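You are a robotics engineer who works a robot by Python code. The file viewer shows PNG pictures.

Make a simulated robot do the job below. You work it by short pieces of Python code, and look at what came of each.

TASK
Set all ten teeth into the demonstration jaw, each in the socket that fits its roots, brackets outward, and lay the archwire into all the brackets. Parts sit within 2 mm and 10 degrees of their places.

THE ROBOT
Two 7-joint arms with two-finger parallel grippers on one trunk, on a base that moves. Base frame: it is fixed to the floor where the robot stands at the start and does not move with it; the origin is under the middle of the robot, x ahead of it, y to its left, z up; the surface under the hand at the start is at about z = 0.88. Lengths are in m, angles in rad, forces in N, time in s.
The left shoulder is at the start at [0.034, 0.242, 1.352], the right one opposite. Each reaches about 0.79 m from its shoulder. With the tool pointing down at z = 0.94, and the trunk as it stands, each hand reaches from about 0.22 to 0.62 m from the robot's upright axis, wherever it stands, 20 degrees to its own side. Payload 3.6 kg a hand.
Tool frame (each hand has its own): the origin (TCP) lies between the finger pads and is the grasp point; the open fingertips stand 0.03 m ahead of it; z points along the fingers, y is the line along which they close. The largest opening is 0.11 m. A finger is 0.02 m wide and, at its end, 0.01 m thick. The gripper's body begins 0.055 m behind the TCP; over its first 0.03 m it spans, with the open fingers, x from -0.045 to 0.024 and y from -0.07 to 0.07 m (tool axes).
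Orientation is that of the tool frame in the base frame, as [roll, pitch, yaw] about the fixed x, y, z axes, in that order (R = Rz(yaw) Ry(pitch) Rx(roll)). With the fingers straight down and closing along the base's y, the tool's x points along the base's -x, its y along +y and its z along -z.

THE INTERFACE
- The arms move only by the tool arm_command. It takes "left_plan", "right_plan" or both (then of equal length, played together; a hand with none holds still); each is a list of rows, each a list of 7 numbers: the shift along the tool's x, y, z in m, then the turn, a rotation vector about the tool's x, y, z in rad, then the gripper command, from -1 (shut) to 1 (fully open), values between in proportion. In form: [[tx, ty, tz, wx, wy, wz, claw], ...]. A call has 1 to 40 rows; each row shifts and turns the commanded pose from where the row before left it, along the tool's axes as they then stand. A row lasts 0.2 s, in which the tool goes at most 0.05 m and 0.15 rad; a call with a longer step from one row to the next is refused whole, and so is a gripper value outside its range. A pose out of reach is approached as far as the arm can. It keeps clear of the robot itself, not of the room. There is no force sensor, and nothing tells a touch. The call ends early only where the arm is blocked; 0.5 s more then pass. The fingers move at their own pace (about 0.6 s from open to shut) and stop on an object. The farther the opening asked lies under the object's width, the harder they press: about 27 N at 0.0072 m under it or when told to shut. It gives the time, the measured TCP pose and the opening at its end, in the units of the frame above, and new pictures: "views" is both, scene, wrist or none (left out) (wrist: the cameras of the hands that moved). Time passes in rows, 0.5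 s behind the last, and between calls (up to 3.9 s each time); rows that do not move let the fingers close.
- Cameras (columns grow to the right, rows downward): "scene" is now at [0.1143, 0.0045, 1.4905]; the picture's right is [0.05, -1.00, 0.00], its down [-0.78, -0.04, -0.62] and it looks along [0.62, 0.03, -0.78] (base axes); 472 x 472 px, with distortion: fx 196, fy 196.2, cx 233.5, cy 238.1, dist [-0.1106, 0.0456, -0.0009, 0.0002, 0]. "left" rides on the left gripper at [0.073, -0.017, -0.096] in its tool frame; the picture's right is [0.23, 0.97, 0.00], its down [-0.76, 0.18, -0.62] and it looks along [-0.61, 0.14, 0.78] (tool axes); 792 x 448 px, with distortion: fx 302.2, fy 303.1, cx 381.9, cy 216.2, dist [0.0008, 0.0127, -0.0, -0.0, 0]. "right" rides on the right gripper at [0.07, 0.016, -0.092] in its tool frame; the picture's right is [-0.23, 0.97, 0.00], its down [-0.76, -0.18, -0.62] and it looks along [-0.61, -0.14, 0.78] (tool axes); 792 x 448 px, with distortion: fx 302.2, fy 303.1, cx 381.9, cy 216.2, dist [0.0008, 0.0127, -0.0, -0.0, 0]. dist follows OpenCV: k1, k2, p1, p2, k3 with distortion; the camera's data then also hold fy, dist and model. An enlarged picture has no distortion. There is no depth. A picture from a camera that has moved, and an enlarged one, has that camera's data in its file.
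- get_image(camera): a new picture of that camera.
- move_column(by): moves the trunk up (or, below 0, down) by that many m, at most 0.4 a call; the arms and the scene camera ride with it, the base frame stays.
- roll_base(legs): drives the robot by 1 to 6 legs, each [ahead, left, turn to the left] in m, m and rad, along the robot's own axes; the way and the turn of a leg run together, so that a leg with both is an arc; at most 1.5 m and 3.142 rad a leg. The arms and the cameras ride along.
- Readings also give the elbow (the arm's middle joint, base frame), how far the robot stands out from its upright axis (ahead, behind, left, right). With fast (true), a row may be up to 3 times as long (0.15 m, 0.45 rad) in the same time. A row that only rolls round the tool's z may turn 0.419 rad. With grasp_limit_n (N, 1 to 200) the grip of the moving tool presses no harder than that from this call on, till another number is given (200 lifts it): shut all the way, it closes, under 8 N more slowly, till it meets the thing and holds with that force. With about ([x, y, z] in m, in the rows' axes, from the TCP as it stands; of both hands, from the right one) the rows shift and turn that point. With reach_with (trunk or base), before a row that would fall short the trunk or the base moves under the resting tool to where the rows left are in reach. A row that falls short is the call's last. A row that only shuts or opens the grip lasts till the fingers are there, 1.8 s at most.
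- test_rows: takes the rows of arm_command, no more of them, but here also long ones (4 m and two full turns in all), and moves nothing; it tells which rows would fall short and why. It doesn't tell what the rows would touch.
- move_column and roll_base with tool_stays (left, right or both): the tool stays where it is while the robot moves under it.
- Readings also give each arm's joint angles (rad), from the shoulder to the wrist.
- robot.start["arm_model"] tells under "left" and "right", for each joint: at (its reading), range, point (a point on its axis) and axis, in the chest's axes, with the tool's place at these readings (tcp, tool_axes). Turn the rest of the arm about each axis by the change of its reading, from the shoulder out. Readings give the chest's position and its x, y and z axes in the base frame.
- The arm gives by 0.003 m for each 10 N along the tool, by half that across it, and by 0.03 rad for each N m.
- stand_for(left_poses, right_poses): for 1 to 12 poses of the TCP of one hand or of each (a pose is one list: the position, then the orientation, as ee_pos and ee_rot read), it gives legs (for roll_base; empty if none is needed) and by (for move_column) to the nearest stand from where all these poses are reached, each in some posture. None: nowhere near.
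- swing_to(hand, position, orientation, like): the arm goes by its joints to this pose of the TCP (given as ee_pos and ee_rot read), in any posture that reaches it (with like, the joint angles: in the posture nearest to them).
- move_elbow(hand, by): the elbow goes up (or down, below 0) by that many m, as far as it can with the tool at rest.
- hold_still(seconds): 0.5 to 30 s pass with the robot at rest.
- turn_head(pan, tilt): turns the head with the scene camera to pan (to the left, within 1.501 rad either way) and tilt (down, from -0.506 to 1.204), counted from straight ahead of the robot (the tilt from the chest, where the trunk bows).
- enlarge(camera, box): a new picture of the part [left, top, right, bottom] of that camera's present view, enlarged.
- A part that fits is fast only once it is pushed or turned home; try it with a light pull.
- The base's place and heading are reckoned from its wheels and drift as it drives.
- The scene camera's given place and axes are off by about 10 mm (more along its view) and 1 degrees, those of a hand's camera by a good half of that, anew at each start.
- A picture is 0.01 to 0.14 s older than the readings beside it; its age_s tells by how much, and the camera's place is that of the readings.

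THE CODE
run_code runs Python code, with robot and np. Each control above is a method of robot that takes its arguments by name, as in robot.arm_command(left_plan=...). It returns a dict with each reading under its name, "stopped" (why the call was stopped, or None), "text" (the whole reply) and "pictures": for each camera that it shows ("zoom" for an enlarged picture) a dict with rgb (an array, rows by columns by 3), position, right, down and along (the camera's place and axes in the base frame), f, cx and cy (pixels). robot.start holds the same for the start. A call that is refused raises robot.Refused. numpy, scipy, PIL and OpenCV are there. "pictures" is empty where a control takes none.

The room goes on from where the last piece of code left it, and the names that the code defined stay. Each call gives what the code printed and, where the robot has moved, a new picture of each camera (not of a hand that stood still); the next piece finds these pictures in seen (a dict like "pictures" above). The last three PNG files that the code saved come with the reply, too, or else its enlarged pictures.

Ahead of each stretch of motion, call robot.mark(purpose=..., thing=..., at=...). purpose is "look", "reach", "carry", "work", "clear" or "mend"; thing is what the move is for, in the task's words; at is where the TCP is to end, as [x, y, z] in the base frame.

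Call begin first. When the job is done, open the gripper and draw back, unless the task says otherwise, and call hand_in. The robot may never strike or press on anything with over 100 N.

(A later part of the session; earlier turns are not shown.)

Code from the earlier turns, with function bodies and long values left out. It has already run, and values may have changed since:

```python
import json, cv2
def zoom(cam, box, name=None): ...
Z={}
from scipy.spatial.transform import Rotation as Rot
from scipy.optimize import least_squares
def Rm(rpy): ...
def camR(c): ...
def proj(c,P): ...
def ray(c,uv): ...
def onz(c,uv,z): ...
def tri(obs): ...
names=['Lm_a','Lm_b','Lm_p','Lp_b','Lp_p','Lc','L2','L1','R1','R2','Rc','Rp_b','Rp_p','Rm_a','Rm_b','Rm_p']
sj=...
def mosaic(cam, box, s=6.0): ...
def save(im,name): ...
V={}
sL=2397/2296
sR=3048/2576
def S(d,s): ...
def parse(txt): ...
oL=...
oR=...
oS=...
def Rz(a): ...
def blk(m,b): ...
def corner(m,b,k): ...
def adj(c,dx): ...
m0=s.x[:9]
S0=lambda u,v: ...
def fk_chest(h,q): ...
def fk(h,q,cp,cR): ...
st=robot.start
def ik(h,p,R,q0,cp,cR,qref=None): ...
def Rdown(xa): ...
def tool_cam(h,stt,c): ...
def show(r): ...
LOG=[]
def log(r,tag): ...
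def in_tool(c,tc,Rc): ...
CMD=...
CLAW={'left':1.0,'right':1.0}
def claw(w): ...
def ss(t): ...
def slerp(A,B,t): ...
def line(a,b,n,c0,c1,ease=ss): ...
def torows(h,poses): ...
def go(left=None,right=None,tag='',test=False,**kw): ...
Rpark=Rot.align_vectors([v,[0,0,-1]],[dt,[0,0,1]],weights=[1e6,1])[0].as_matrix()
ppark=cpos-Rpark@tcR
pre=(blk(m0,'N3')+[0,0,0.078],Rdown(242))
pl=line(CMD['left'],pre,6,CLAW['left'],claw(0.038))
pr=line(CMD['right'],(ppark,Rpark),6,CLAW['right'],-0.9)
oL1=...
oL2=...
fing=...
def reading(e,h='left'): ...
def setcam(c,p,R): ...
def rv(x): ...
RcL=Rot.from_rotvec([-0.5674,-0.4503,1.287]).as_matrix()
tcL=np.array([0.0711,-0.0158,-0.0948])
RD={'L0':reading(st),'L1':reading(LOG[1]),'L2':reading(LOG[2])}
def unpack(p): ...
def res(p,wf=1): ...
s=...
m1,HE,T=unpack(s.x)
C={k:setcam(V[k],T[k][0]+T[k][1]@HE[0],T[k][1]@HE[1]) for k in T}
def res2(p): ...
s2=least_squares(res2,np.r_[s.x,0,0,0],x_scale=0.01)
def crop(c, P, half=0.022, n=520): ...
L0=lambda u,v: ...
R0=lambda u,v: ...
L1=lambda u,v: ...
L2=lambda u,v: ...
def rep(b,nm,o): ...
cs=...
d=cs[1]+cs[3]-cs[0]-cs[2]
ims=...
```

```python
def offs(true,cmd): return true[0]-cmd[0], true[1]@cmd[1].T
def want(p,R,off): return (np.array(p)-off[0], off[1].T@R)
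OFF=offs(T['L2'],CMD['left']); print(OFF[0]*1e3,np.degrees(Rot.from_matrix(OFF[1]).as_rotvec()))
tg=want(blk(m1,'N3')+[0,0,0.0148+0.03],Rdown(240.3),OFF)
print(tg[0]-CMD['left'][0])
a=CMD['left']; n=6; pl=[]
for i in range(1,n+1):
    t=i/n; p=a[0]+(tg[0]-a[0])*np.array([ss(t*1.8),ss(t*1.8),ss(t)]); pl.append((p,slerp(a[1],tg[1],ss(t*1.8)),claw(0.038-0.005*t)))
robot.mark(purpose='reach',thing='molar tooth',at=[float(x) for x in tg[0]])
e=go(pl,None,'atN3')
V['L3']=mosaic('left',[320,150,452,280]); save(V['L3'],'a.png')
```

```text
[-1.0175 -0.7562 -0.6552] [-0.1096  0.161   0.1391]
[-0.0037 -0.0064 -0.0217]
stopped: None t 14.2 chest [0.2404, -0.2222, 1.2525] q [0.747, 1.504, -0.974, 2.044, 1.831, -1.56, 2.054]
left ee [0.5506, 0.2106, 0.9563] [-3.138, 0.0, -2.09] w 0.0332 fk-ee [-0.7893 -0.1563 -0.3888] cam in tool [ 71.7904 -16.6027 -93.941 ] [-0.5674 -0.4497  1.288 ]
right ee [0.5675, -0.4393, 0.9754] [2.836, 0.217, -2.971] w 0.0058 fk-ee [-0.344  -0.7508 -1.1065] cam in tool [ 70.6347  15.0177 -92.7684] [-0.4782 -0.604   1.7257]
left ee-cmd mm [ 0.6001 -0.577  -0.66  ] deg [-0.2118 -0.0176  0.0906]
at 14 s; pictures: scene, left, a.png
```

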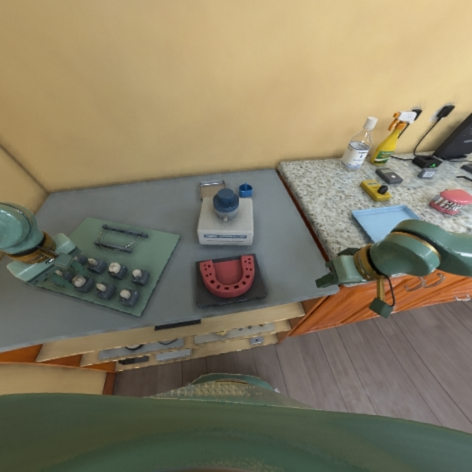

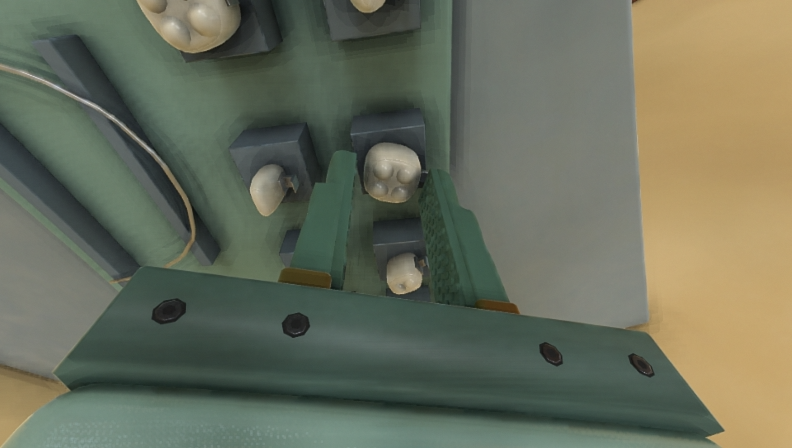

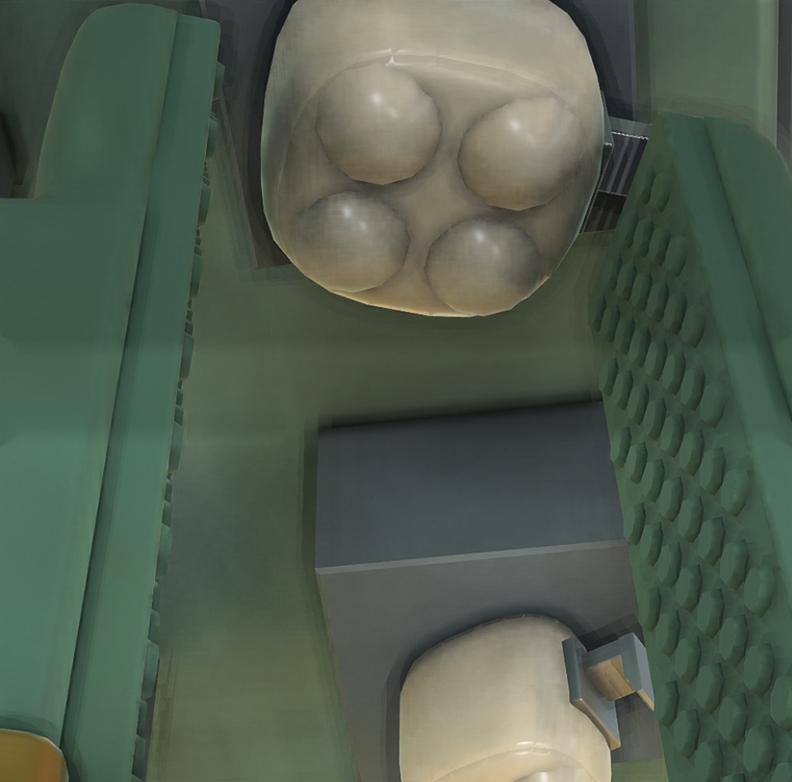

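```python
from scipy.spatial import ConvexHull
from scipy.ndimage import map_coordinates, gaussian_filter
BL=['N5','N4','N3','N2','N1','F5','F4','F3','F2','F1']
def blkverts(m,b,ch=0.0005):
    x,y,z,a,pu,pv,w,d,h=m; v=[]
    for sx in(-1,1):
        for sy in(-1,1):
            for zz,sz in((0,-1),(-h,1)):
                for k in range(3):
                    v.append([sx*(d/2-ch*(k!=0)),sy*(w/2-ch*(k!=1)),zz+sz*ch*(k!=2)])
    return blk(m,b)+np.array(v)@Rz(a).T
def fingermask(c,he,w,grow=14):
    ct=setcam(c,*he); M=np.zeros(c['rgb'].shape[:2],np.uint8)
    for sg in(-1,1):
        for z0,z1,t in[(0.03,0.005,0.0105),(0.012,-0.05,0.017)]:
            P=[(x,sg*(w/2+y),z) for x in(-.0102,.0102) for y in(0,t) for z in(z0,z1)]
            cv2.fillConvexPoly(M,cv2.convexHull(proj(ct,P).astype(np.int32)),1)
    cv2.fillConvexPoly(M,cv2.convexHull(proj(ct,[(x,y,z) for x in(-.03,.024) for y in(-.07,.07) for z in(-.055,-.06)]).astype(np.int32)),1)
    return cv2.dilate(M,np.ones((2*grow+1,2*grow+1),np.uint8))
def blockedges(c,m,mask,rng=14):
    im=gaussian_filter(c['rgb'].astype(np.float32),(1,1,0)); g=(im[...,1]-im[...,2]); red=im[...,0]-im[...,2]; Hh,Ww=g.shape; out=[]
    ts=np.arange(-rng-6,rng+6.1,0.5)
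    for b in BL:
        Vv=blkverts(m,b); 
        if ((Vv-c['position'])@c['along']).min()<0.02: continue
        uv=proj(c,Vv); hv=ConvexHull(uv).vertices; cen=uv.mean(0)
        for i,j in zip(hv,np.roll(hv,-1)):
            Ln=np.linalg.norm(uv[j]-uv[i])
            if Ln<30: continue
            t=(uv[j]-uv[i])/Ln; nrm=np.array([t[1],-t[0]]); nrm*=np.sign(nrm@(uv[i]-cen))
            for s_ in np.arange(12,Ln-11,12):
                p=uv[i]+t*s_; Q=p+ts[:,None]*nrm
                if Q.min()<8 or Q[:,0].max()>Ww-8 or Q[:,1].max()>Hh-8 or mask[Q[:,1].astype(int),Q[:,0].astype(int)].any(): continue
                pr=np.mean([map_coordinates(g,(Q+t*k).T[::-1],order=1) for k in(-4,-2,0,2,4)],0)
                rr=map_coordinates(red,Q.T[::-1],order=1)
                d=pr[6:]-pr[:-6]; k=np.argmax(d[9:-9])+9
                if d[k]<5 or pr[max(0,k-6):k].mean()>3 or pr[k+6:k+12].mean()<7 or rr.max()>28: continue
                lo,hi=pr[k-4:k].mean(),pr[k+7:k+11].mean(); seg=pr[k-1:k+8]; x=np.interp((lo+hi)/2,np.maximum.accumulate(seg),ts[k-1:k+8])
                out.append((b,i,j,p+x*nrm))
    return out
def edgeres(c,m,E):
    UV={b:proj(c,blkverts(m,b)) for b in set(e[0] for e in E)}
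    A=np.array([UV[b][i] for b,i,j,p in E]);B=np.array([UV[b][j] for b,i,j,p in E]);P=np.array([e[3] for e in E])
    t=B-A; t/=np.linalg.norm(t,axis=1)[:,None]; return t[:,0]*(P-A)[:,1]-t[:,1]*(P-A)[:,0]
V['L3']=mosaic('left',[222,100,470,280]); RD['L3']=reading(LOG[3]); T['L3']=RD['L3']
WID={'L0':0.1098,'L1':0.0701,'L2':0.038,'L3':0.0332}
def camat(k,Tk,he=None):
    he=he or HE; return setcam(V[k],Tk[0]+Tk[1]@he[0],Tk[1]@he[1])
E={}
for k in WID:
    c=camat(k,T[k]); E[k]=blockedges(c,m1,fingermask(c,HE,WID[k])); r_=edgeres(c,m1,E[k]); print(k,len(r_),r_.mean(),r_.std())
im=V['L3']['rgb'].copy()
for b,i,j,p in E['L3']: cv2.circle(im,tuple(int(round(x)) for x in p),2,(255,0,0),-1)
im[fingermask(V['L3'],HE,0.0332)>0]//=2
save(cv2.resize(im,None,fx=.7,fy=.7,interpolation=cv2.INTER_AREA),'a.png')
```

```text
L0 118 -1.8294590534725823 0.9643545230503519
L1 82 -2.873316564207729 1.2981971102245724
L2 57 -2.3256239647965895 1.7924339649671888
L3 50 -2.0897243069305005 1.3019322795868133
at 14 s; pictures: a.png
```

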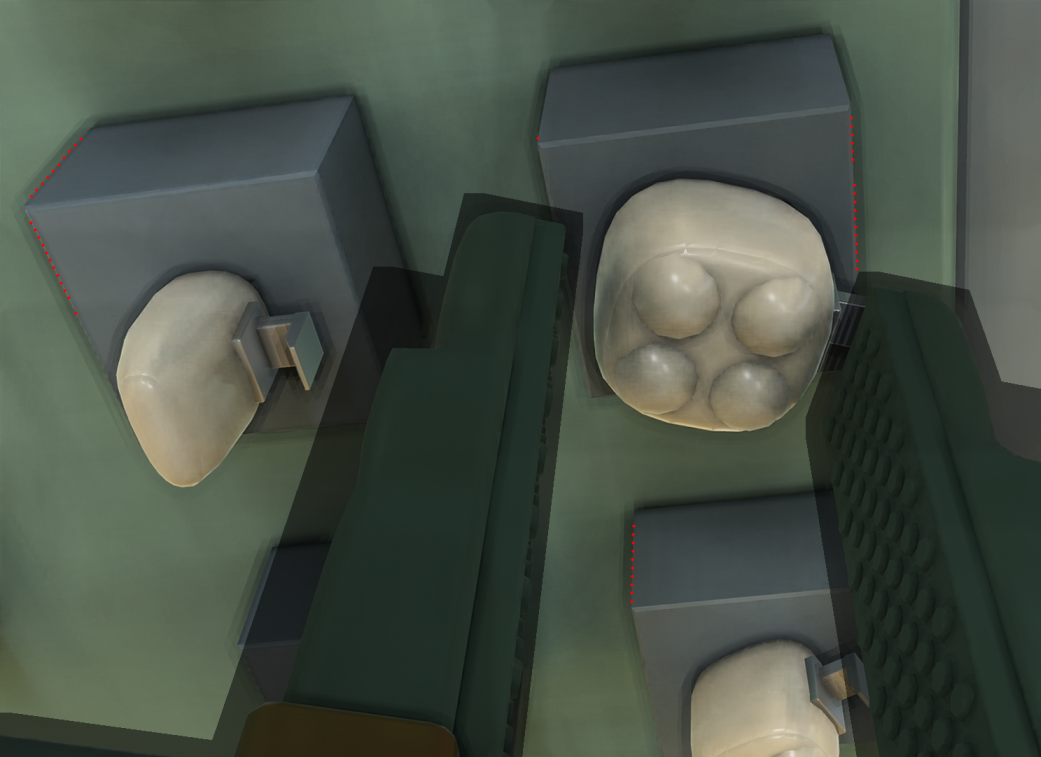

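```python
CH=0.0005
def strips(m,b):
    x,y,z,a,pu,pv,w,d,h=m; Rr=Rz(a); c0=blk(m,b)-[0,0,h/2]; hs=np.array([d/2,w/2,h/2]); out=[]
    for ax in range(3):
        i,j=[k for k in range(3) if k!=ax]
        for si in(-1,1):
            for sj in(-1,1):
                ni=np.eye(3)[i]*si; nj=np.eye(3)[j]*sj; t=np.eye(3)[ax]; base=ni*hs[i]+nj*hs[j]
                for u0,u1 in[(-.9,-.3),(-.3,.3),(.3,.9)]:
                    A=np.array([base-nj*CH+t*hs[ax]*u0,base-nj*CH+t*hs[ax]*u1,base-ni*CH+t*hs[ax]*u0,base-ni*CH+t*hs[ax]*u1])
                    out.append((c0+A@Rr.T,Rr@ni,Rr@nj))
    return out
def crownmask(c,g=8):
    im=cv2.GaussianBlur(c['rgb'],(0,0),1.5).astype(int); return cv2.dilate(((im[...,0]-im[...,2]>14)&(im[...,0]>=im[...,1])|(im.sum(2)<6)).astype(np.uint8),np.ones((2*g+1,2*g+1),np.uint8))
def blockedges(c,m,mask,rng=9):
    g=np.log(gaussian_filter(c['rgb'].astype(np.float32).mean(2),0.8)+15); Hh,Ww=g.shape; mask=mask|crownmask(c); out=[]
    ts=np.arange(-rng-14,rng+14.1,0.5)
    for b in BL:
        for n_,(A,ni,nj) in enumerate(strips(m,b)):
            if ((A-c['position'])@c['along']).min()<0.02: continue
            v=c['position']-A[0]; vi,vj,vs=v@ni>0,v@nj>0,v@(ni+nj)>0
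            if nj[2]<-.5 and vi: use=[0]
            elif nj[2]<-.5: continue
            else: use=[k for k,ok in((0,vi or vs),(2,vj or vs)) if ok]
            if not use: continue
            uv=proj(c,A); t=uv[use[0]+1]-uv[use[0]]; Ln=np.linalg.norm(t)
            if Ln<15: continue
            t/=Ln; nrm=np.array([t[1],-t[0]]); Q=uv[use[0]]+np.linspace(0,Ln,14)[:,None,None]*t+ts[None,:,None]*nrm
            if Q.min()<4 or Q[...,0].max()>Ww-4 or Q[...,1].max()>Hh-4 or mask[Q[:,20:-20,1].astype(int),Q[:,20:-20,0].astype(int)].any(): continue
            pr=map_coordinates(g,[Q[...,1],Q[...,0]],order=1).mean(0); d=np.abs(np.gradient(pr))
            ss_=np.arange(-rng,rng+.01,.1); sc=sum(np.interp(ss_+(uv[k]-uv[use[0]])@nrm,ts,d) for k in use)
            k=np.argmax(sc)
            if sc[k]<0.02 or k in(0,len(ss_)-1): continue
            out.append((b,n_,use[0],(uv[use[0]]+uv[use[0]+1])/2+ss_[k]*nrm))
    return out
def edgeres(c,m,E):
    SS={b:strips(m,b) for b in set(e[0] for e in E)}
    A=proj(c,[SS[b][n][0][k] for b,n,k,p in E]);B=proj(c,[SS[b][n][0][k+1] for b,n,k,p in E]);P=np.array([e[3] for e in E])
    t=B-A; t/=np.linalg.norm(t,axis=1)[:,None]; return t[:,0]*(P-A)[:,1]-t[:,1]*(P-A)[:,0]
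KS=['L0','L1','L2','L3']
for k in KS:
    c=camat(k,T[k]); E[k]=blockedges(c,m1,fingermask(c,HE,WID[k],6)); r_=edgeres(c,m1,E[k]); print(k,len(r_),r_.mean(),r_.std())
def unpack(p):
    m=p[:9]; he=(tcL+p[9:12],rv(p[12:15])@RcL); T={}
    for i,k in enumerate(KS):
        d=p[17+6*i:23+6*i]; T[k]=(RD[k][0]+d[:3],rv(d[3:])@RD[k][1])
    return m,he,T
def res(p):
    m,he,T=unpack(p); out=[p[9:12]/.006,p[12:15]/.01,p[15:17]/.0005]
    for i,k in enumerate(KS):
        d=p[17+6*i:23+6*i]; r_=edgeres(camat(k,T[k],he),m,E[k])/1.0; out.append(np.sign(r_)*np.sqrt(2*np.log1p(r_**2/2)))
        out+=[d[:3]/(np.array([.004,.004,.0006]) if k=='L0' else .0005),d[3:]/(np.array([.002,.002,.006]) if k=='L0' else .002)]
        if k in fing:
            w,f=fing[k]; out.append(((proj(setcam(V[k],*he),[(a*(0.01+p[16]),b*(w/2+p[15]),0.03) for a,b in f])-np.array(list(f.values())))/1.5).ravel())
    return np.concatenate(out)
sb=least_squares(res,np.r_[s.x[:15],s.x[45:47],s.x[15:33],np.zeros(6)],x_scale=0.01,max_nfev=25)
m2,HE2,T2=unpack(sb.x); print(m2,'\nhe',sb.x[9:17]*1e3,'\n',sb.x[17:].reshape(-1,6)*1e3)
for k in KS: r_=edgeres(camat(k,T2[k],HE2),m2,E[k]); print(k,np.median(np.abs(r_)),(np.abs(r_)>2.5).mean())
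print('tooth in tool',T2['L3'][1].T@(blk(m2,'N3')-T2['L3'][0])*1e3, np.degrees(np.arctan2(T2['L3'][1][1,1],T2['L3'][1][0,1])))
for k in KS[1:]: print(k,(T2[k][0]-LOG[int(k[1])]['cmd']['left'][0])*1e3,np.degrees(Rot.from_matrix(T2[k][1]@LOG[int(k[1])]['cmd']['left'][1].T).as_rotvec()))
im=V['L3']['rgb'].copy()
for b,i,j,p in E['L3']: cv2.circle(im,tuple(int(round(x)) for x in p),3,(255,0,0),-1)
save(cv2.resize(im,None,fx=.6,fy=.6,interpolation=cv2.INTER_AREA),'a.png')
```

```text
L0 168 0.4160714285714693 1.8308315296979178
L1 141 0.7453900709220119 3.0157617900102376
L2 60 1.2816666666667058 3.672442042504616
L3 37 1.2162162162162529 4.0236136449789885
[ 0.5491  0.2103  0.9119 -0.1717  0.0617  0.0748  0.036   0.0362  0.0233] 
he [  2.9555  -5.625    1.6534 -10.5345  -6.3094   7.1131   0.7027  -0.3037] 
 [[ 1.5614 -1.4286  0.2229 -0.5721 -0.2414  0.5049]
 [-0.2449 -0.0932 -0.1931 -0.6182  0.2249  1.5637]
 [ 0.2785  0.1713 -0.0474 -0.5345  0.067  -1.4797]
 [-0.0541 -0.0542  0.0861  1.6587  0.4795 -0.1994]]
L0 0.7737447530191295 0.05952380952380952
L1 0.6918211580920974 0.15602836879432624
L2 1.0728702380205233 0.23333333333333334
L3 0.6883105735786543 0.2972972972972973
tooth in tool [ 0.7066  0.9334 44.2775] 150.20779696047993
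L1 [-0.7538 -0.3159 -0.2451] [-0.2367  0.2852  0.01  ]
L2 [-0.9652 -0.6373 -0.8675] [-0.1029  0.2451  0.0434]
L3 [ 0.1513 -0.7093 -0.7683] [-0.082   0.0284  0.0471]
at 14 s; pictures: a.png
```

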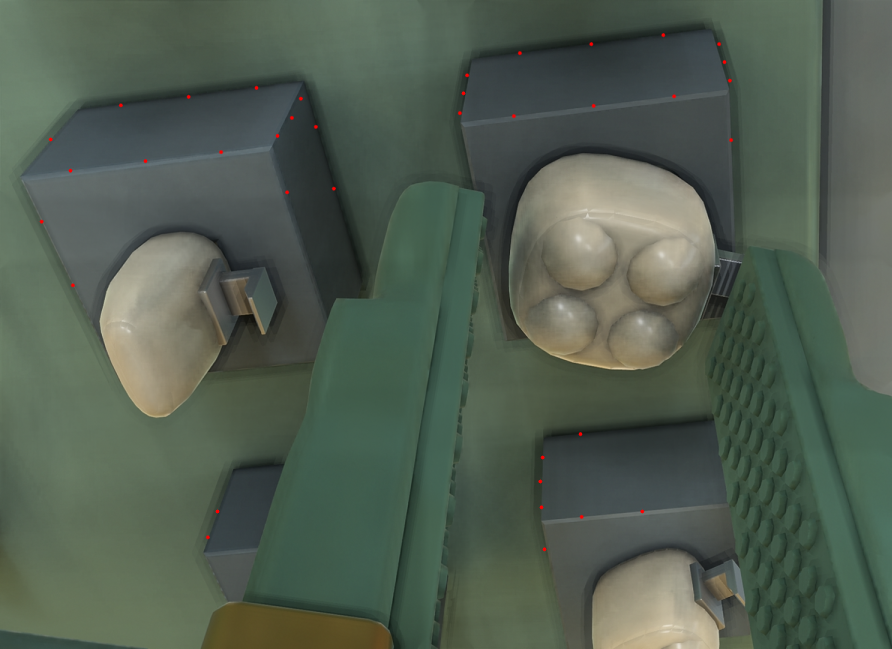

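```python
HE=HE2; m1=m2; T.update(T2)
p,R=CMD['left']; q=p+R@np.array([0.0006,0.0009,0])
robot.mark(purpose='reach',thing='molar tooth',at=[float(x) for x in q])
e=go([(q,R,claw(0.033)),(q,R,-1),(q,R,-1)],None,'gripN3',grasp_limit_n=15)
V['L4']=mosaic('left',[325,105,457,235]); save(V['L4'],'a.png')
```

```text
stopped: None t 15.3 chest [0.2405, -0.2223, 1.2525] q [0.745, 1.51, -0.974, 2.047, 1.831, -1.557, 2.053]
left ee [0.549, 0.2132, 0.9563] [-3.14, 0.0, -2.089] w 0.0248 fk-ee [-0.4227 -1.7853  0.0777] cam in tool [ 73.0357 -17.6194 -93.9721] [-0.5684 -0.4522  1.2864]
right ee [0.5675, -0.4393, 0.9754] [2.836, 0.217, -2.971] w 0.0058 fk-ee [-0.244  -0.8508 -1.1065] cam in tool [ 70.6347  15.0177 -92.7684] [-0.4782 -0.604   1.7257]
left ee-cmd mm [ 0.0793  2.0957 -0.6569] deg [-0.1549  0.0818  0.148 ]
at 15 s; pictures: scene, left, a.png
```

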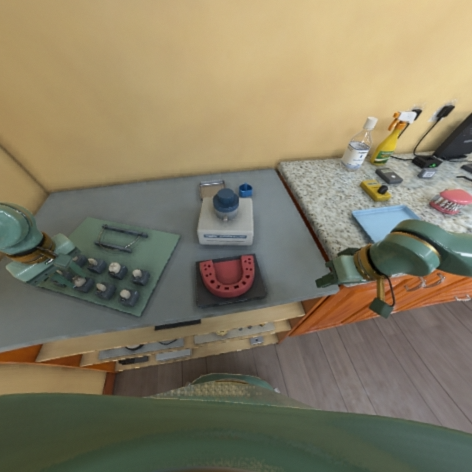

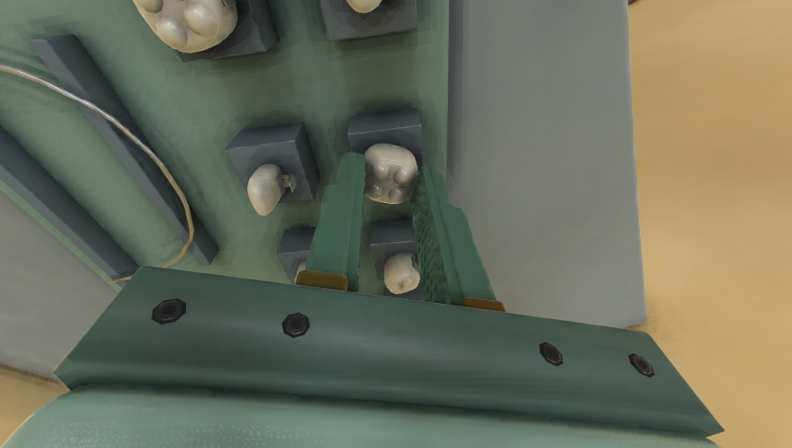

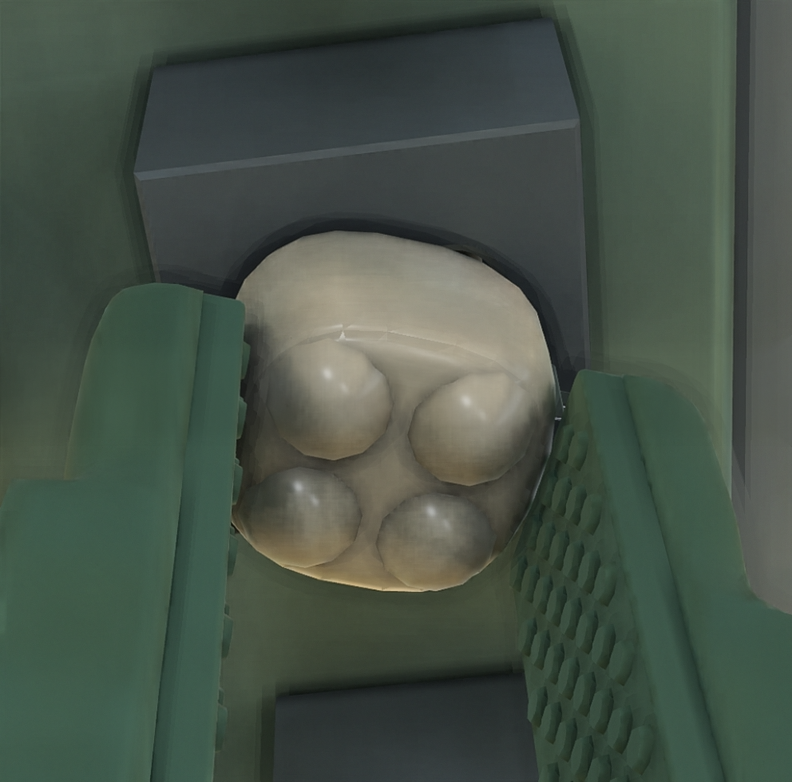

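```python
def pnp_blocks(k,e,w,iters=2):
    rd=reading(e); Tk=rd
    for it in range(iters):
        c=camat(k,Tk); Ek=blockedges(c,m1,fingermask(c,HE,w,6),rng=14 if it==0 else 6)
        def f(d):
            r_=edgeres(camat(k,(rd[0]+d[:3],rv(d[3:])@rd[1])),m1,Ek); return np.r_[np.sign(r_)*np.sqrt(2*np.log1p(r_**2/2)),d[:3]/.0005,d[3:]/.0015]
        s_=least_squares(f,np.zeros(6) if it==0 else s_.x,x_scale=0.001); Tk=(rd[0]+s_.x[:3],rv(s_.x[3:])@rd[1])
    r_=edgeres(camat(k,Tk),m1,Ek)
    print(k,'n',len(Ek),'med',np.median(np.abs(r_)).round(2),'vs reading',s_.x*1e3,'vs cmd',(Tk[0]-e['cmd']['left'][0])*1e3,np.degrees(Rot.from_matrix(Tk[1]@e['cmd']['left'][1].T).as_rotvec()))
    T[k]=Tk; return Tk
V['L4']=mosaic('left',[222,100,470,280])
Tk=pnp_blocks('L4',LOG[4],0.0248); print('block in tool',Tk[1].T@(blk(m1,'N3')-Tk[0])*1e3)
for k,o in(('R0',oR),('S0',oS)):
    mm=m1.copy(); mm[2]-=.00025; mm[6:8]-=.0005; mm[8]-=.0005
    s_=least_squares(lambda d:(proj(adj(V[k],d),[corner(mm,*kk) for kk in o])-np.array(list(o.values()))).ravel(),np.zeros(6),x_scale=.01); C[k]=adj(V[k],s_.x); print(k,s_.x*1e3,s_.fun.std())
jR0=S(dict(zip(names,[(605,782),(625,812),(583,816),(570,727),(543,748),(499,686),(431,655),(352,664),(277,699),(229,749),(222,812),(223,881),(255,875),(254,933),(270,963),(295,938)])),sR)
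for n in names:
    P,e_=tri([(C['R0'],jR0[n]),(setcam(Z['s3'],C['S0']['position'],camR(C['S0'])),sj[n])]); print(n,P,np.array(e_)*1e3)
```

```text
L4 n 46 med 1.42 vs reading [ 0.5222 -0.5546 -0.4963 -0.7452  0.694  -0.3712] vs cmd [ 0.3902  0.6485 -1.1143] [-0.1448  0.105   0.1029]
block in tool [ 1.3333 -0.4609 43.9316]
R0 [-6.0992 -0.4295 15.814  -6.8296 -5.7006  4.8913] 1.2729122342679287
S0 [  5.4919 -26.2426  -9.4653  20.9606 -11.1901  16.258 ] 2.117004336866861
Lm_a [ 0.6222 -0.1328  0.9044] [1.8215 1.8215]
Lm_b [ 0.6325 -0.1289  0.9066] [1.4385 1.4385]
Lm_p [ 0.6327 -0.1419  0.9037] [1.9568 1.9568]
Lp_b [ 0.6009 -0.1396  0.9058] [1.5896 1.5896]
Lp_p [ 0.6058 -0.1485  0.9062] [2.2038 2.2038]
Lc [ 0.5821 -0.1564  0.9088] [2.3128 2.3128]
L2 [ 0.5673 -0.1731  0.9113] [2.2296 2.2296]
L1 [ 0.5656 -0.1961  0.9093] [2.9651 2.9651]
R1 [ 0.5708 -0.2206  0.9096] [3.3814 3.3814]
R2 [ 0.583  -0.2398  0.9092] [3.8094 3.8094]
Rc [ 0.6029 -0.2493  0.9089] [3.9489 3.9489]
Rp_b [ 0.6273 -0.2581  0.9074] [4.1669 4.1669]
Rp_p [ 0.6271 -0.2473  0.9084] [3.7859 3.7859]
Rm_a [ 0.6502 -0.2561  0.9045] [4.1986 4.1986]
Rm_b [ 0.6628 -0.2547  0.9047] [4.2403 4.2403]
Rm_p [ 0.6554 -0.2438  0.9044] [3.7531 3.7531]
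at 15 s; pictures: 150_zoom.png, 151_zoom.png, 152_zoom.png
```

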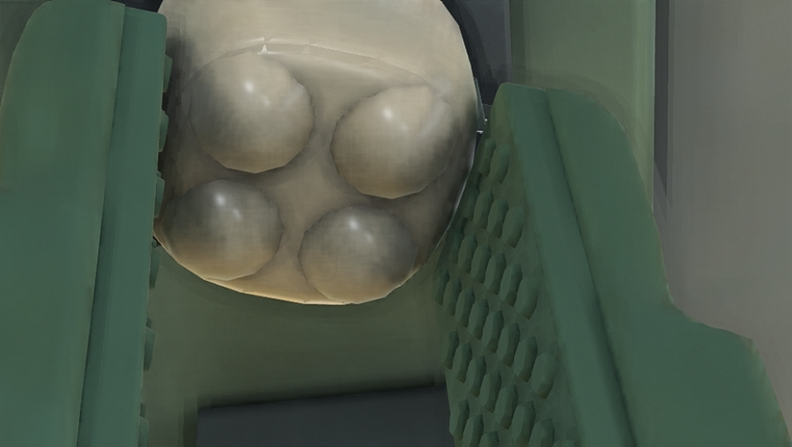

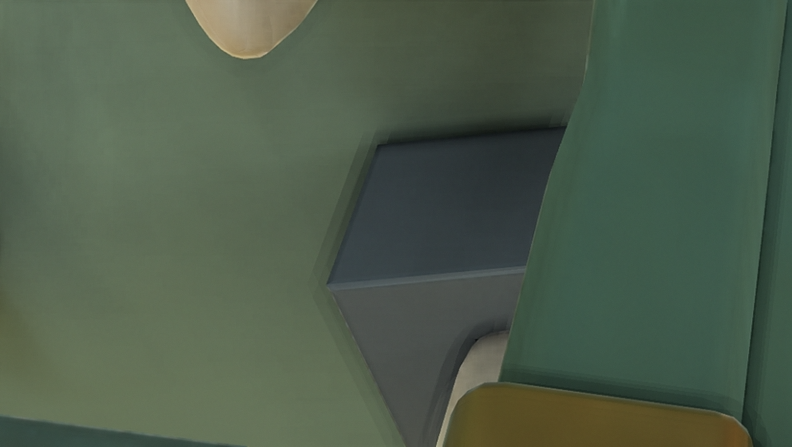

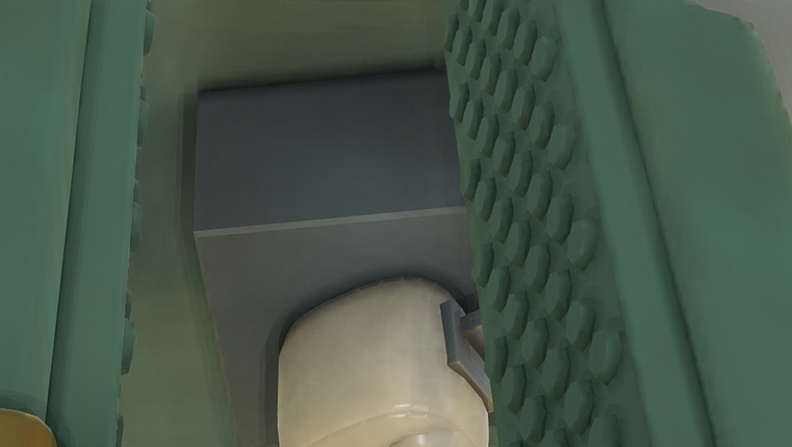

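```python
def path(a,b,c0,c1,ztop,up=0.025,down=0.0,vup=0.009,vdown=0.012,vmax=0.045,acc=0.012,cstart=0.15):
    pa,pb=np.array(a[0]),np.array(b[0]); hd=np.linalg.norm((pb-pa)[:2]); u=np.r_[(pb-pa)[:2]/max(hd,1e-9),0]
    A=pa+[0,0,up]; B=pb+[0,0,down]; r=min(0.06,hd/2)
    A1=np.r_[pa[:2],max(ztop,A[2])]; B1=np.r_[pb[:2],max(ztop,B[2])]; dirn=(B1-A1)/max(hd,1e-9)
    t=np.linspace(0,1,200)[:,None]; bez=lambda p,q,s:(1-t)**2*p+2*t*(1-t)*q+t*t*s
    P=np.vstack([pa+(A-pa)*t,bez(A,A1,A1+dirn*r),A1+dirn*r+(B1-dirn*r-A1-dirn*r)*t,bez(B1-dirn*r,B1,B),B+(pb-B)*t])
    keep=np.r_[True,np.linalg.norm(np.diff(P,axis=0),axis=1)>1e-7]; seg=np.repeat(np.arange(5),200)[keep]; P=P[keep]
    ds=np.r_[0,np.linalg.norm(np.diff(P,axis=0),axis=1)]; s_=np.cumsum(ds)
    mid=(seg>=1)&(seg<=3); s0,s1=s_[mid][0],s_[mid][-1]; x=np.clip((s_-s0)/(s1-s0),0,1); fr=0.6*x+0.4*ss(x)
    ang=Rot.from_matrix(b[1]@a[1].T).magnitude(); dth=np.r_[0,np.diff(fr)]*ang
    v=np.minimum(vmax,0.138*ds/np.maximum(dth,1e-12)); v[0]=0.002; v[seg==0]=np.minimum(v[seg==0],vup); v[seg==4]=np.minimum(v[seg==4],vdown); v[-1]=0.002
    for i in range(1,len(v)): v[i]=min(v[i],np.sqrt(v[i-1]**2+2*acc*ds[i]))
    for i in range(len(v)-2,-1,-1): v[i]=min(v[i],np.sqrt(v[i+1]**2+2*acc*ds[i+1]))
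    tt=np.cumsum(ds/v); n=int(np.ceil(tt[-1])); out=[]
    for k in range(1,n+1):
        tk=tt[-1]*k/n; f=np.interp(tk,tt,fr)
        out.append((np.array([np.interp(tk,tt,P[:,j]) for j in range(3)]),slerp(a[1],b[1],f),float(c0+(c1-c0)*np.clip((f-cstart)/0.5,0,1))))
    return out
def tiny(): save(np.zeros((8,8,3),np.uint8),'t.png')
tg=(np.array([0.627,-0.135,1.005]),Rdown(201))
pl=path(CMD['left'],tg,-1,-1,1.03,up=0.028); print(len(pl),go(pl,test=True)['text'])
print(np.array([p for p,_,_ in pl])[::2])
robot.mark(purpose='carry',thing='molar tooth',at=[0.627,-0.135,0.955])
e=go(pl,None,'hoverLm')
V['L5']=mosaic('left',[180,20,470,230]); V['R5']=mosaic('right',[640,60,792,230])
save(V['L5'],'a.png'); save(V['R5'],'b.png')
```

```text
15 every row is in reach
[[ 0.5489  0.2111  0.9641]
 [ 0.5489  0.2111  0.9821]
 [ 0.5512  0.2008  1.0148]
 [ 0.568   0.1265  1.03  ]
 [ 0.5878  0.0388  1.03  ]
 [ 0.6076 -0.0489  1.03  ]
 [ 0.6236 -0.1198  1.024 ]
 [ 0.627  -0.135   1.005 ]]
stopped: None t 18.7 chest [0.2406, -0.2223, 1.2521] q [1.222, 0.443, -1.218, 1.873, 2.061, -2.29, 2.506]
left ee [0.6269, -0.1346, 1.0033] [-3.137, -0.006, -2.78] w 0.0248 fk-ee [-0.1742 -1.7055  2.2514] cam in tool [ 71.0972 -18.1368 -95.7929] [-0.5684 -0.4491  1.2852]
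right ee [0.5675, -0.4393, 0.9754] [2.836, 0.217, -2.971] w 0.0058 fk-ee [-0.0285 -0.3811 -0.3617] cam in tool [ 70.6347  15.0177 -92.7684] [-0.4781 -0.6038  1.7256]
left ee-cmd mm [-0.1  0.4 -1.7] deg [-0.3683  0.2275 -0.2815]
at 19 s; pictures: scene, left, a.png, b.png
```

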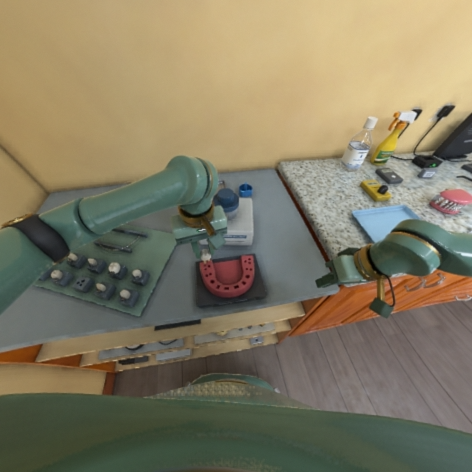

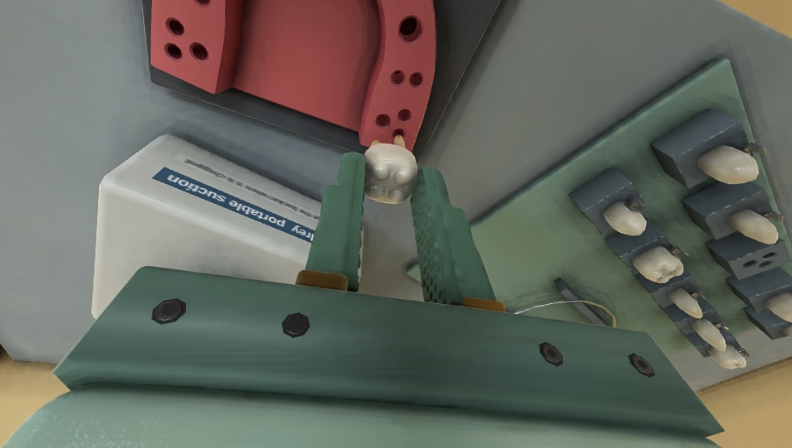

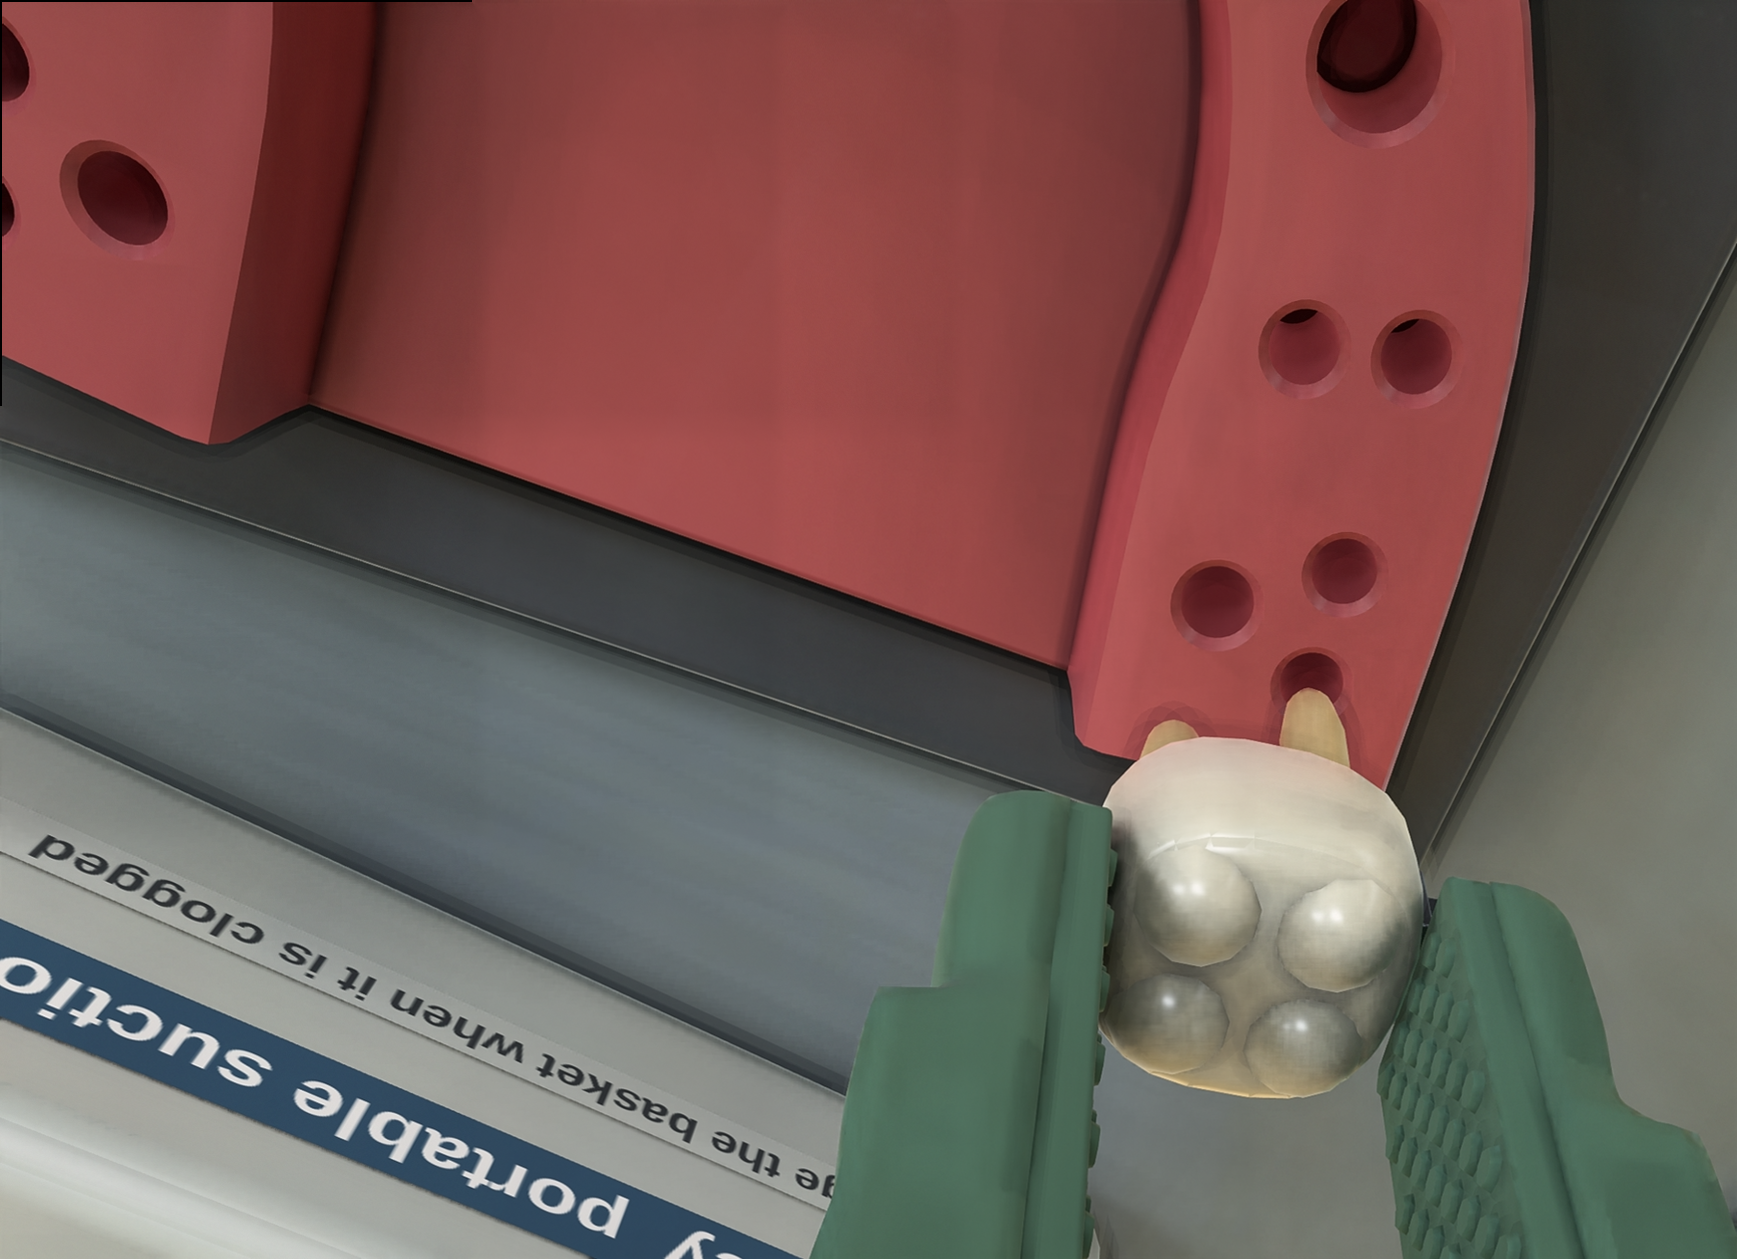

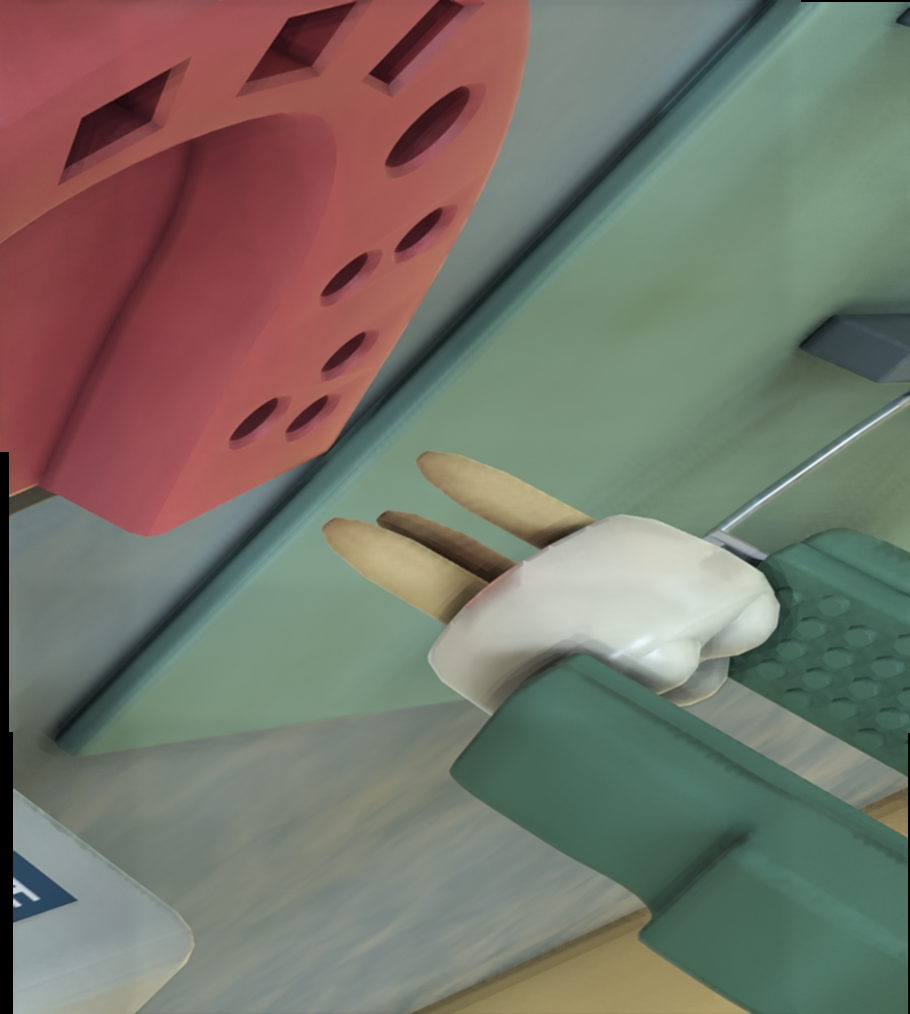

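```python
V['L5b']=mosaic('left',[150,0,440,160]); tiny()
RECT={'L2':(0.0085,0.0115),'L1':(0.0135,0.0095)}
jR1={'Rm_b':(365,679),'Rm_a':(379,596),'Rm_p':(452,614),'Rp_b':(400,442),'Rp_p':(474,433),'Rc':(514,234),'Lp_b':(1353,52),'Lp_p':(1262,112),'Lm_a':(1300,226),'Lm_b':(1276,316),'Lm_p':(1198,316)}
jR2={'Rm_b':(493,981),'Rm_a':(522,920),'Rm_p':(574,928),'Rp_b':(574,807),'Rp_p':(633,794),'Rc':(707,650),'R2':(858,492),'R1':(1042,372),'L1':(1224,293),'L2':(1339,293),'Lc':(1349,380),'Lp_b':(1339,481),'Lp_p':(1265,526),'Lm_a':(1265,603),'Lm_b':(1228,665),'Lm_p':(1175,671)}
jL5={'Lc':(1381,68),'Lp_p':(1304,349),'Lp_b':(1416,359),'Lm_a':(1345,575),'Lm_p':(1216,606),'Lm_b':(1311,686),'Rm_p':(118,199)}
jR5={'R1':(123,122),'Lc':(432,129),'Lp_b':(422,231),'Lp_p':(348,277),'Lm_a':(348,354),'Lm_b':(310,416),'Lm_p':(257,422)}
LN=['Lm_a','Lm_b','Lm_p','Lp_b','Lp_p','Lc','L2','L1']
def hole(jp,uvs,n):
    u,v=uvs[LN.index('L'+n[1:])]; return jp[:3]+Rz(jp[3])@np.array([u,v if n[0]=='L' else -v,0])
RD['L5']=reading(LOG[5]); 
def unp(p):
    jp=p[:4]; uvs=np.r_[0,p[4:19]][[*range(1,15),0,15]].reshape(8,2); cs={}
    for i,k in enumerate(['R0','R1','R2','R5']): cs[k]=adj(V[k],p[19+6*i:25+6*i])
    d=p[43:49]; Tk=(RD['L5'][0]+d[:3],rv(d[3:])@RD['L5'][1]); cs['L5']=camat('L5',Tk); return jp,uvs,cs,Tk
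def res(p):
    jp,uvs,cs,Tk=unp(p); out=[p[43:46]/.0007,p[46:49]/.002,(p[31:37]-p[37:43])/np.array([.0005]*3+[.001]*3),p[19:43]/.02]
    for k,o in[('R0',jR0),('R1',jR1),('R2',jR2),('R5',jR5),('L5',jL5)]:
        out.append((proj(cs[k],[hole(jp,uvs,n) for n in o])-np.array(list(o.values()))).ravel()/1.2)
    F=np.array([[.0097,.0131,.03],[.0097,-.0131,.03]])@Tk[1].T+Tk[0]
    out.append((proj(cs['R5'],F)-np.array([(762,566),(575,652)])).ravel()/3)
    out.append((proj(cs['R5'],p[49:55].reshape(2,3))-np.array([(424,459),(329,526)])).ravel()/2)
    out.append((proj(cs['L5'],p[49:55].reshape(2,3))-np.array([(1309,700),(1174,731)])).ravel()/2)
    return np.concatenate(out)
uv0=np.array([[.07,.06],[.08,.062],[.076,.05],[.046,.058],[.048,.048],[.024,.047],[.007,.034],[0,.012]])
p0=np.r_[.568,-.208,.915,.23,uv0.ravel()[:14],.012,np.zeros(30),.62,-.13,.94,.63,-.14,.94]
sj_=least_squares(res,p0,x_scale=.01); jp,uvs,cs,T['L5']=unp(sj_.x); C.update(cs)
print(jp,np.degrees(jp[3]),'\n',uvs*1e3,'\n',sj_.x[19:49].reshape(5,6)*1e3,'\n',sj_.x[49:].reshape(2,3),sj_.fun.std(),np.abs(sj_.fun).max())
print('sd',np.sqrt(np.diag(np.linalg.inv(sj_.jac.T@sj_.jac)))[:4]*1e3)
print('roots in tool',(sj_.x[49:].reshape(2,3)-T['L5'][0])@T['L5'][1]*1e3); print([hole(jp,uvs,n) for n in LN[:3]])
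```

```text
[ 0.5624 -0.2069  0.9226  0.2196] 12.583562221935884 
 [[64.3963 61.3643]
 [76.1989 62.7749]
 [71.6934 50.7188]
 [43.8723 59.5333]
 [46.7075 49.6165]
 [24.08   46.9567]
 [ 7.3996 33.341 ]
 [ 0.     12.3623]] 
 [[ -2.2692   2.3324  12.1441 -10.0855  -1.7848  -2.7121]
 [-10.1919  -1.4082  10.0724  -1.0024  -5.8932   1.7955]
 [-12.1414  -1.6559   8.8279  -2.3897 -12.5334  -1.9539]
 [-12.036   -1.6344   8.6775  -2.5407 -12.8683  -2.2018]
 [  0.0449   0.0029  -0.0487   1.9523   2.6884   0.1576]] 
 [[ 0.6188 -0.1336  0.9397]
 [ 0.6283 -0.1423  0.9395]] 0.6175015880388166 3.855125268504177
sd [0.7482 0.7474 0.7938 2.2854]
roots in tool [[ 6.4939  4.7248 64.7437]
 [ 0.6956 -6.8074 64.9045]]
[array([ 0.6119, -0.133 ,  0.9226]), array([ 0.6231, -0.1291,  0.9226]), array([ 0.6213, -0.1418,  0.9226])]
at 19 s; pictures: t.png
```

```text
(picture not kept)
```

```python
# dims: inner radii m_b,m_p,p,c ; L2 half(t,r), L1 half(t,r), chamfer w,d ; angles L2,L1
dims=np.array([.0033,.0036,.0036,.0058,.0038,.0052,.0062,.0042,.001,.001,np.radians(32),np.radians(8)])
def rims(jp,uvs,dims,n):
    c0=hole(jp,uvs,n); k=n[1:]; out=[]
    for ring,(g,dz) in enumerate([(dims[8],0),(0,-dims[9])]):
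        if k in('1','2'):
            ht,hr=(dims[6:8] if k=='1' else dims[4:6])+g; a=jp[3]-dims[11 if k=='1' else 10]*(1 if n[0]=='L' else -1); u=np.linspace(-.75,.75,6); o=np.ones(6)
            P=np.vstack([np.c_[o*hr,u*ht],np.c_[-o*hr,u*ht],np.c_[u*hr,o*ht],np.c_[u*hr,-o*ht]]); N=np.repeat([[1,0],[-1,0],[0,1],[0,-1]],6,0)
        else:
            r=dims[{'m_a':0,'m_b':0,'m_p':1,'p_b':2,'p_p':2,'c':3}[k]]+g; th=np.arange(24)*np.pi/12; N=np.c_[np.cos(th),np.sin(th)]; P=N*r; a=jp[3]
        out.append((c0+np.c_[P,np.full(24,dz)]@Rz(a).T,np.c_[N,np.zeros(24)]@Rz(a).T))
    return np.vstack([o[0] for o in out]),np.vstack([o[1] for o in out])
def redmask(c,g=5):
    im=cv2.GaussianBlur(c['rgb'],(0,0),1).astype(float); bad=~((im[...,0]>1.25*im[...,1])&(im[...,1]<im[...,2]*1.3+6))
    return cv2.dilate(bad.astype(np.uint8),np.ones((2*g+1,2*g+1),np.uint8))
def rimedges(c,jp,uvs,dims,rng=4,skip=()):
    g=np.log(gaussian_filter(c['rgb'].astype(np.float32).mean(2),0.8)+15); Hh,Ww=g.shape; M=redmask(c); ts=np.arange(-rng-1,rng+1.01,.25); out=[]
    for n in names:
        if n in skip: continue
        P,N=rims(jp,uvs,dims,n)
        if ((P-c['position'])@c['along']).min()<.02: continue
        uv=proj(c,P); tg=proj(c,P+np.cross([0,0,1.],N)*1e-4)-uv; tg/=np.linalg.norm(tg,axis=1)[:,None]
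        for i in range(48):
            v=c['position']-P[i]; 
            if i>=24 and (v@(np.array([0,0,dims[8]])-N[i]*dims[9]))<0.1*np.linalg.norm(v)*dims[8]: continue
            nrm=np.array([tg[i,1],-tg[i,0]]); Q=uv[i]+np.arange(-3,4)[:,None,None]*tg[i]+ts[None,:,None]*nrm
            if Q.min()<3 or Q[...,0].max()>Ww-3 or Q[...,1].max()>Hh-3 or M[Q[...,1].astype(int),Q[...,0].astype(int)].any(): continue
            d=np.abs(np.gradient(map_coordinates(g,[Q[...,1],Q[...,0]],order=3,prefilter=False).mean(0),ts)); k=np.argmax(d[2:-2])+2
            if d[k]<0.012 or k in(2,len(ts)-3): continue
            out.append((n,i,uv[i]+ts[k]*nrm,nrm))
    return out
def rimres(c,jp,uvs,dims,E):
    PP={n:rims(jp,uvs,dims,n)[0] for n in set(e[0] for e in E)}
    return ((proj(c,[PP[n][i] for n,i,_,_ in E])-np.array([e[2] for e in E]))*np.array([e[3] for e in E])).sum(1)
rob=lambda r,s=1.:np.sign(r)*np.sqrt(2*np.log1p((r/s)**2/2))
pj=np.r_[sj_.x,dims]
for it,rng in enumerate([6,4,3,2.5]):
    jp,uvs,cs,Tk=unp(pj); cs['L5b']=camat('L5b',Tk); dims=pj[55:]
    EJ={k:rimedges(cs[k],jp,uvs,dims,rng) for k in['R0','R1','R2','L5b']}
    def resj(p):
        jp,uvs,cs,Tk=unp(p); cs['L5b']=camat('L5b',Tk); r0=res(p[:55]); r0[36:-12]*=0.5
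        return np.concatenate([r0,(p[63:65]-.001)/.0003]+[rob(rimres(cs[k],jp,uvs,p[55:],EJ[k])) for k in EJ])
    pj=least_squares(resj,pj,x_scale=.01,max_nfev=8).x
jp,uvs,cs,T['L5']=unp(pj); cs['L5b']=camat('L5b',T['L5']); dims=pj[55:]; C.update(cs)
print(jp,np.degrees(jp[3]),'\n',uvs.T*1e3,'\n',dims[:10]*1e3,np.degrees(dims[10:]),'\n',pj[19:49].reshape(5,6)*1e3)
for k in EJ: print(k,len(EJ[k]),np.median(np.abs(rimres(cs[k],jp,uvs,dims,EJ[k]))))
print('roots in tool',(pj[49:55].reshape(2,3)-T['L5'][0])@T['L5'][1]*1e3)
def dots(c,P,col=(0,255,255),r=1):
    for u in proj(c,P): cv2.circle(c['rgb'],(int(round(u[0]*8)),int(round(u[1]*8))),int(r*8),col,-1,cv2.LINE_AA,3)
ims=[]
for k,n,hf in[('L5b','Lm_a',.03),('R2','R1',.035),('R2','Lm_a',.03)]:
    cc=crop(C[k],hole(jp,uvs,n),hf,500)
    for nn in names: dots(cc,rims(jp,uvs,dims,nn)[0],r=.7)
    ims.append(cc['rgb'])
save(np.hstack(ims),'a.png')
```

```text
[ 0.5623 -0.2072  0.9224  0.2211] 12.666063703031927 
 [[64.7798 76.5972 72.0827 44.1408 47.0033 24.0987  7.3606  0.    ]
 [61.4609 62.9133 50.8568 59.7052 49.7691 47.0125 33.4765 12.3152]] 
 [3.1971 3.6004 3.1895 5.183  3.7102 4.6992 5.6444 3.6312 1.0041 1.0671] [33.0015 10.0213] 
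 [[ -6.3421  -0.2075  11.9113  -5.5359  -8.7507   0.2404]
 [-11.9546  -1.806   10.9832  -3.3768 -10.3384  -1.1029]
 [-13.0742  -2.857    9.5131  -3.0499 -11.5646  -3.781 ]
 [-12.9631  -2.7569   9.3845  -3.3006 -12.0908  -3.4225]
 [  0.0794  -0.0342  -0.0354   2.1397   2.6186   0.1956]]
R0 643 0.5040141538632941
R1 437 0.20720525775441073
R2 574 0.25543353933435875
L5b 388 0.45233924761504574
roots in tool [[ 6.4431  4.7672 64.908 ]
 [ 0.6188 -6.7817 65.0938]]
at 19 s; pictures: a.png
```

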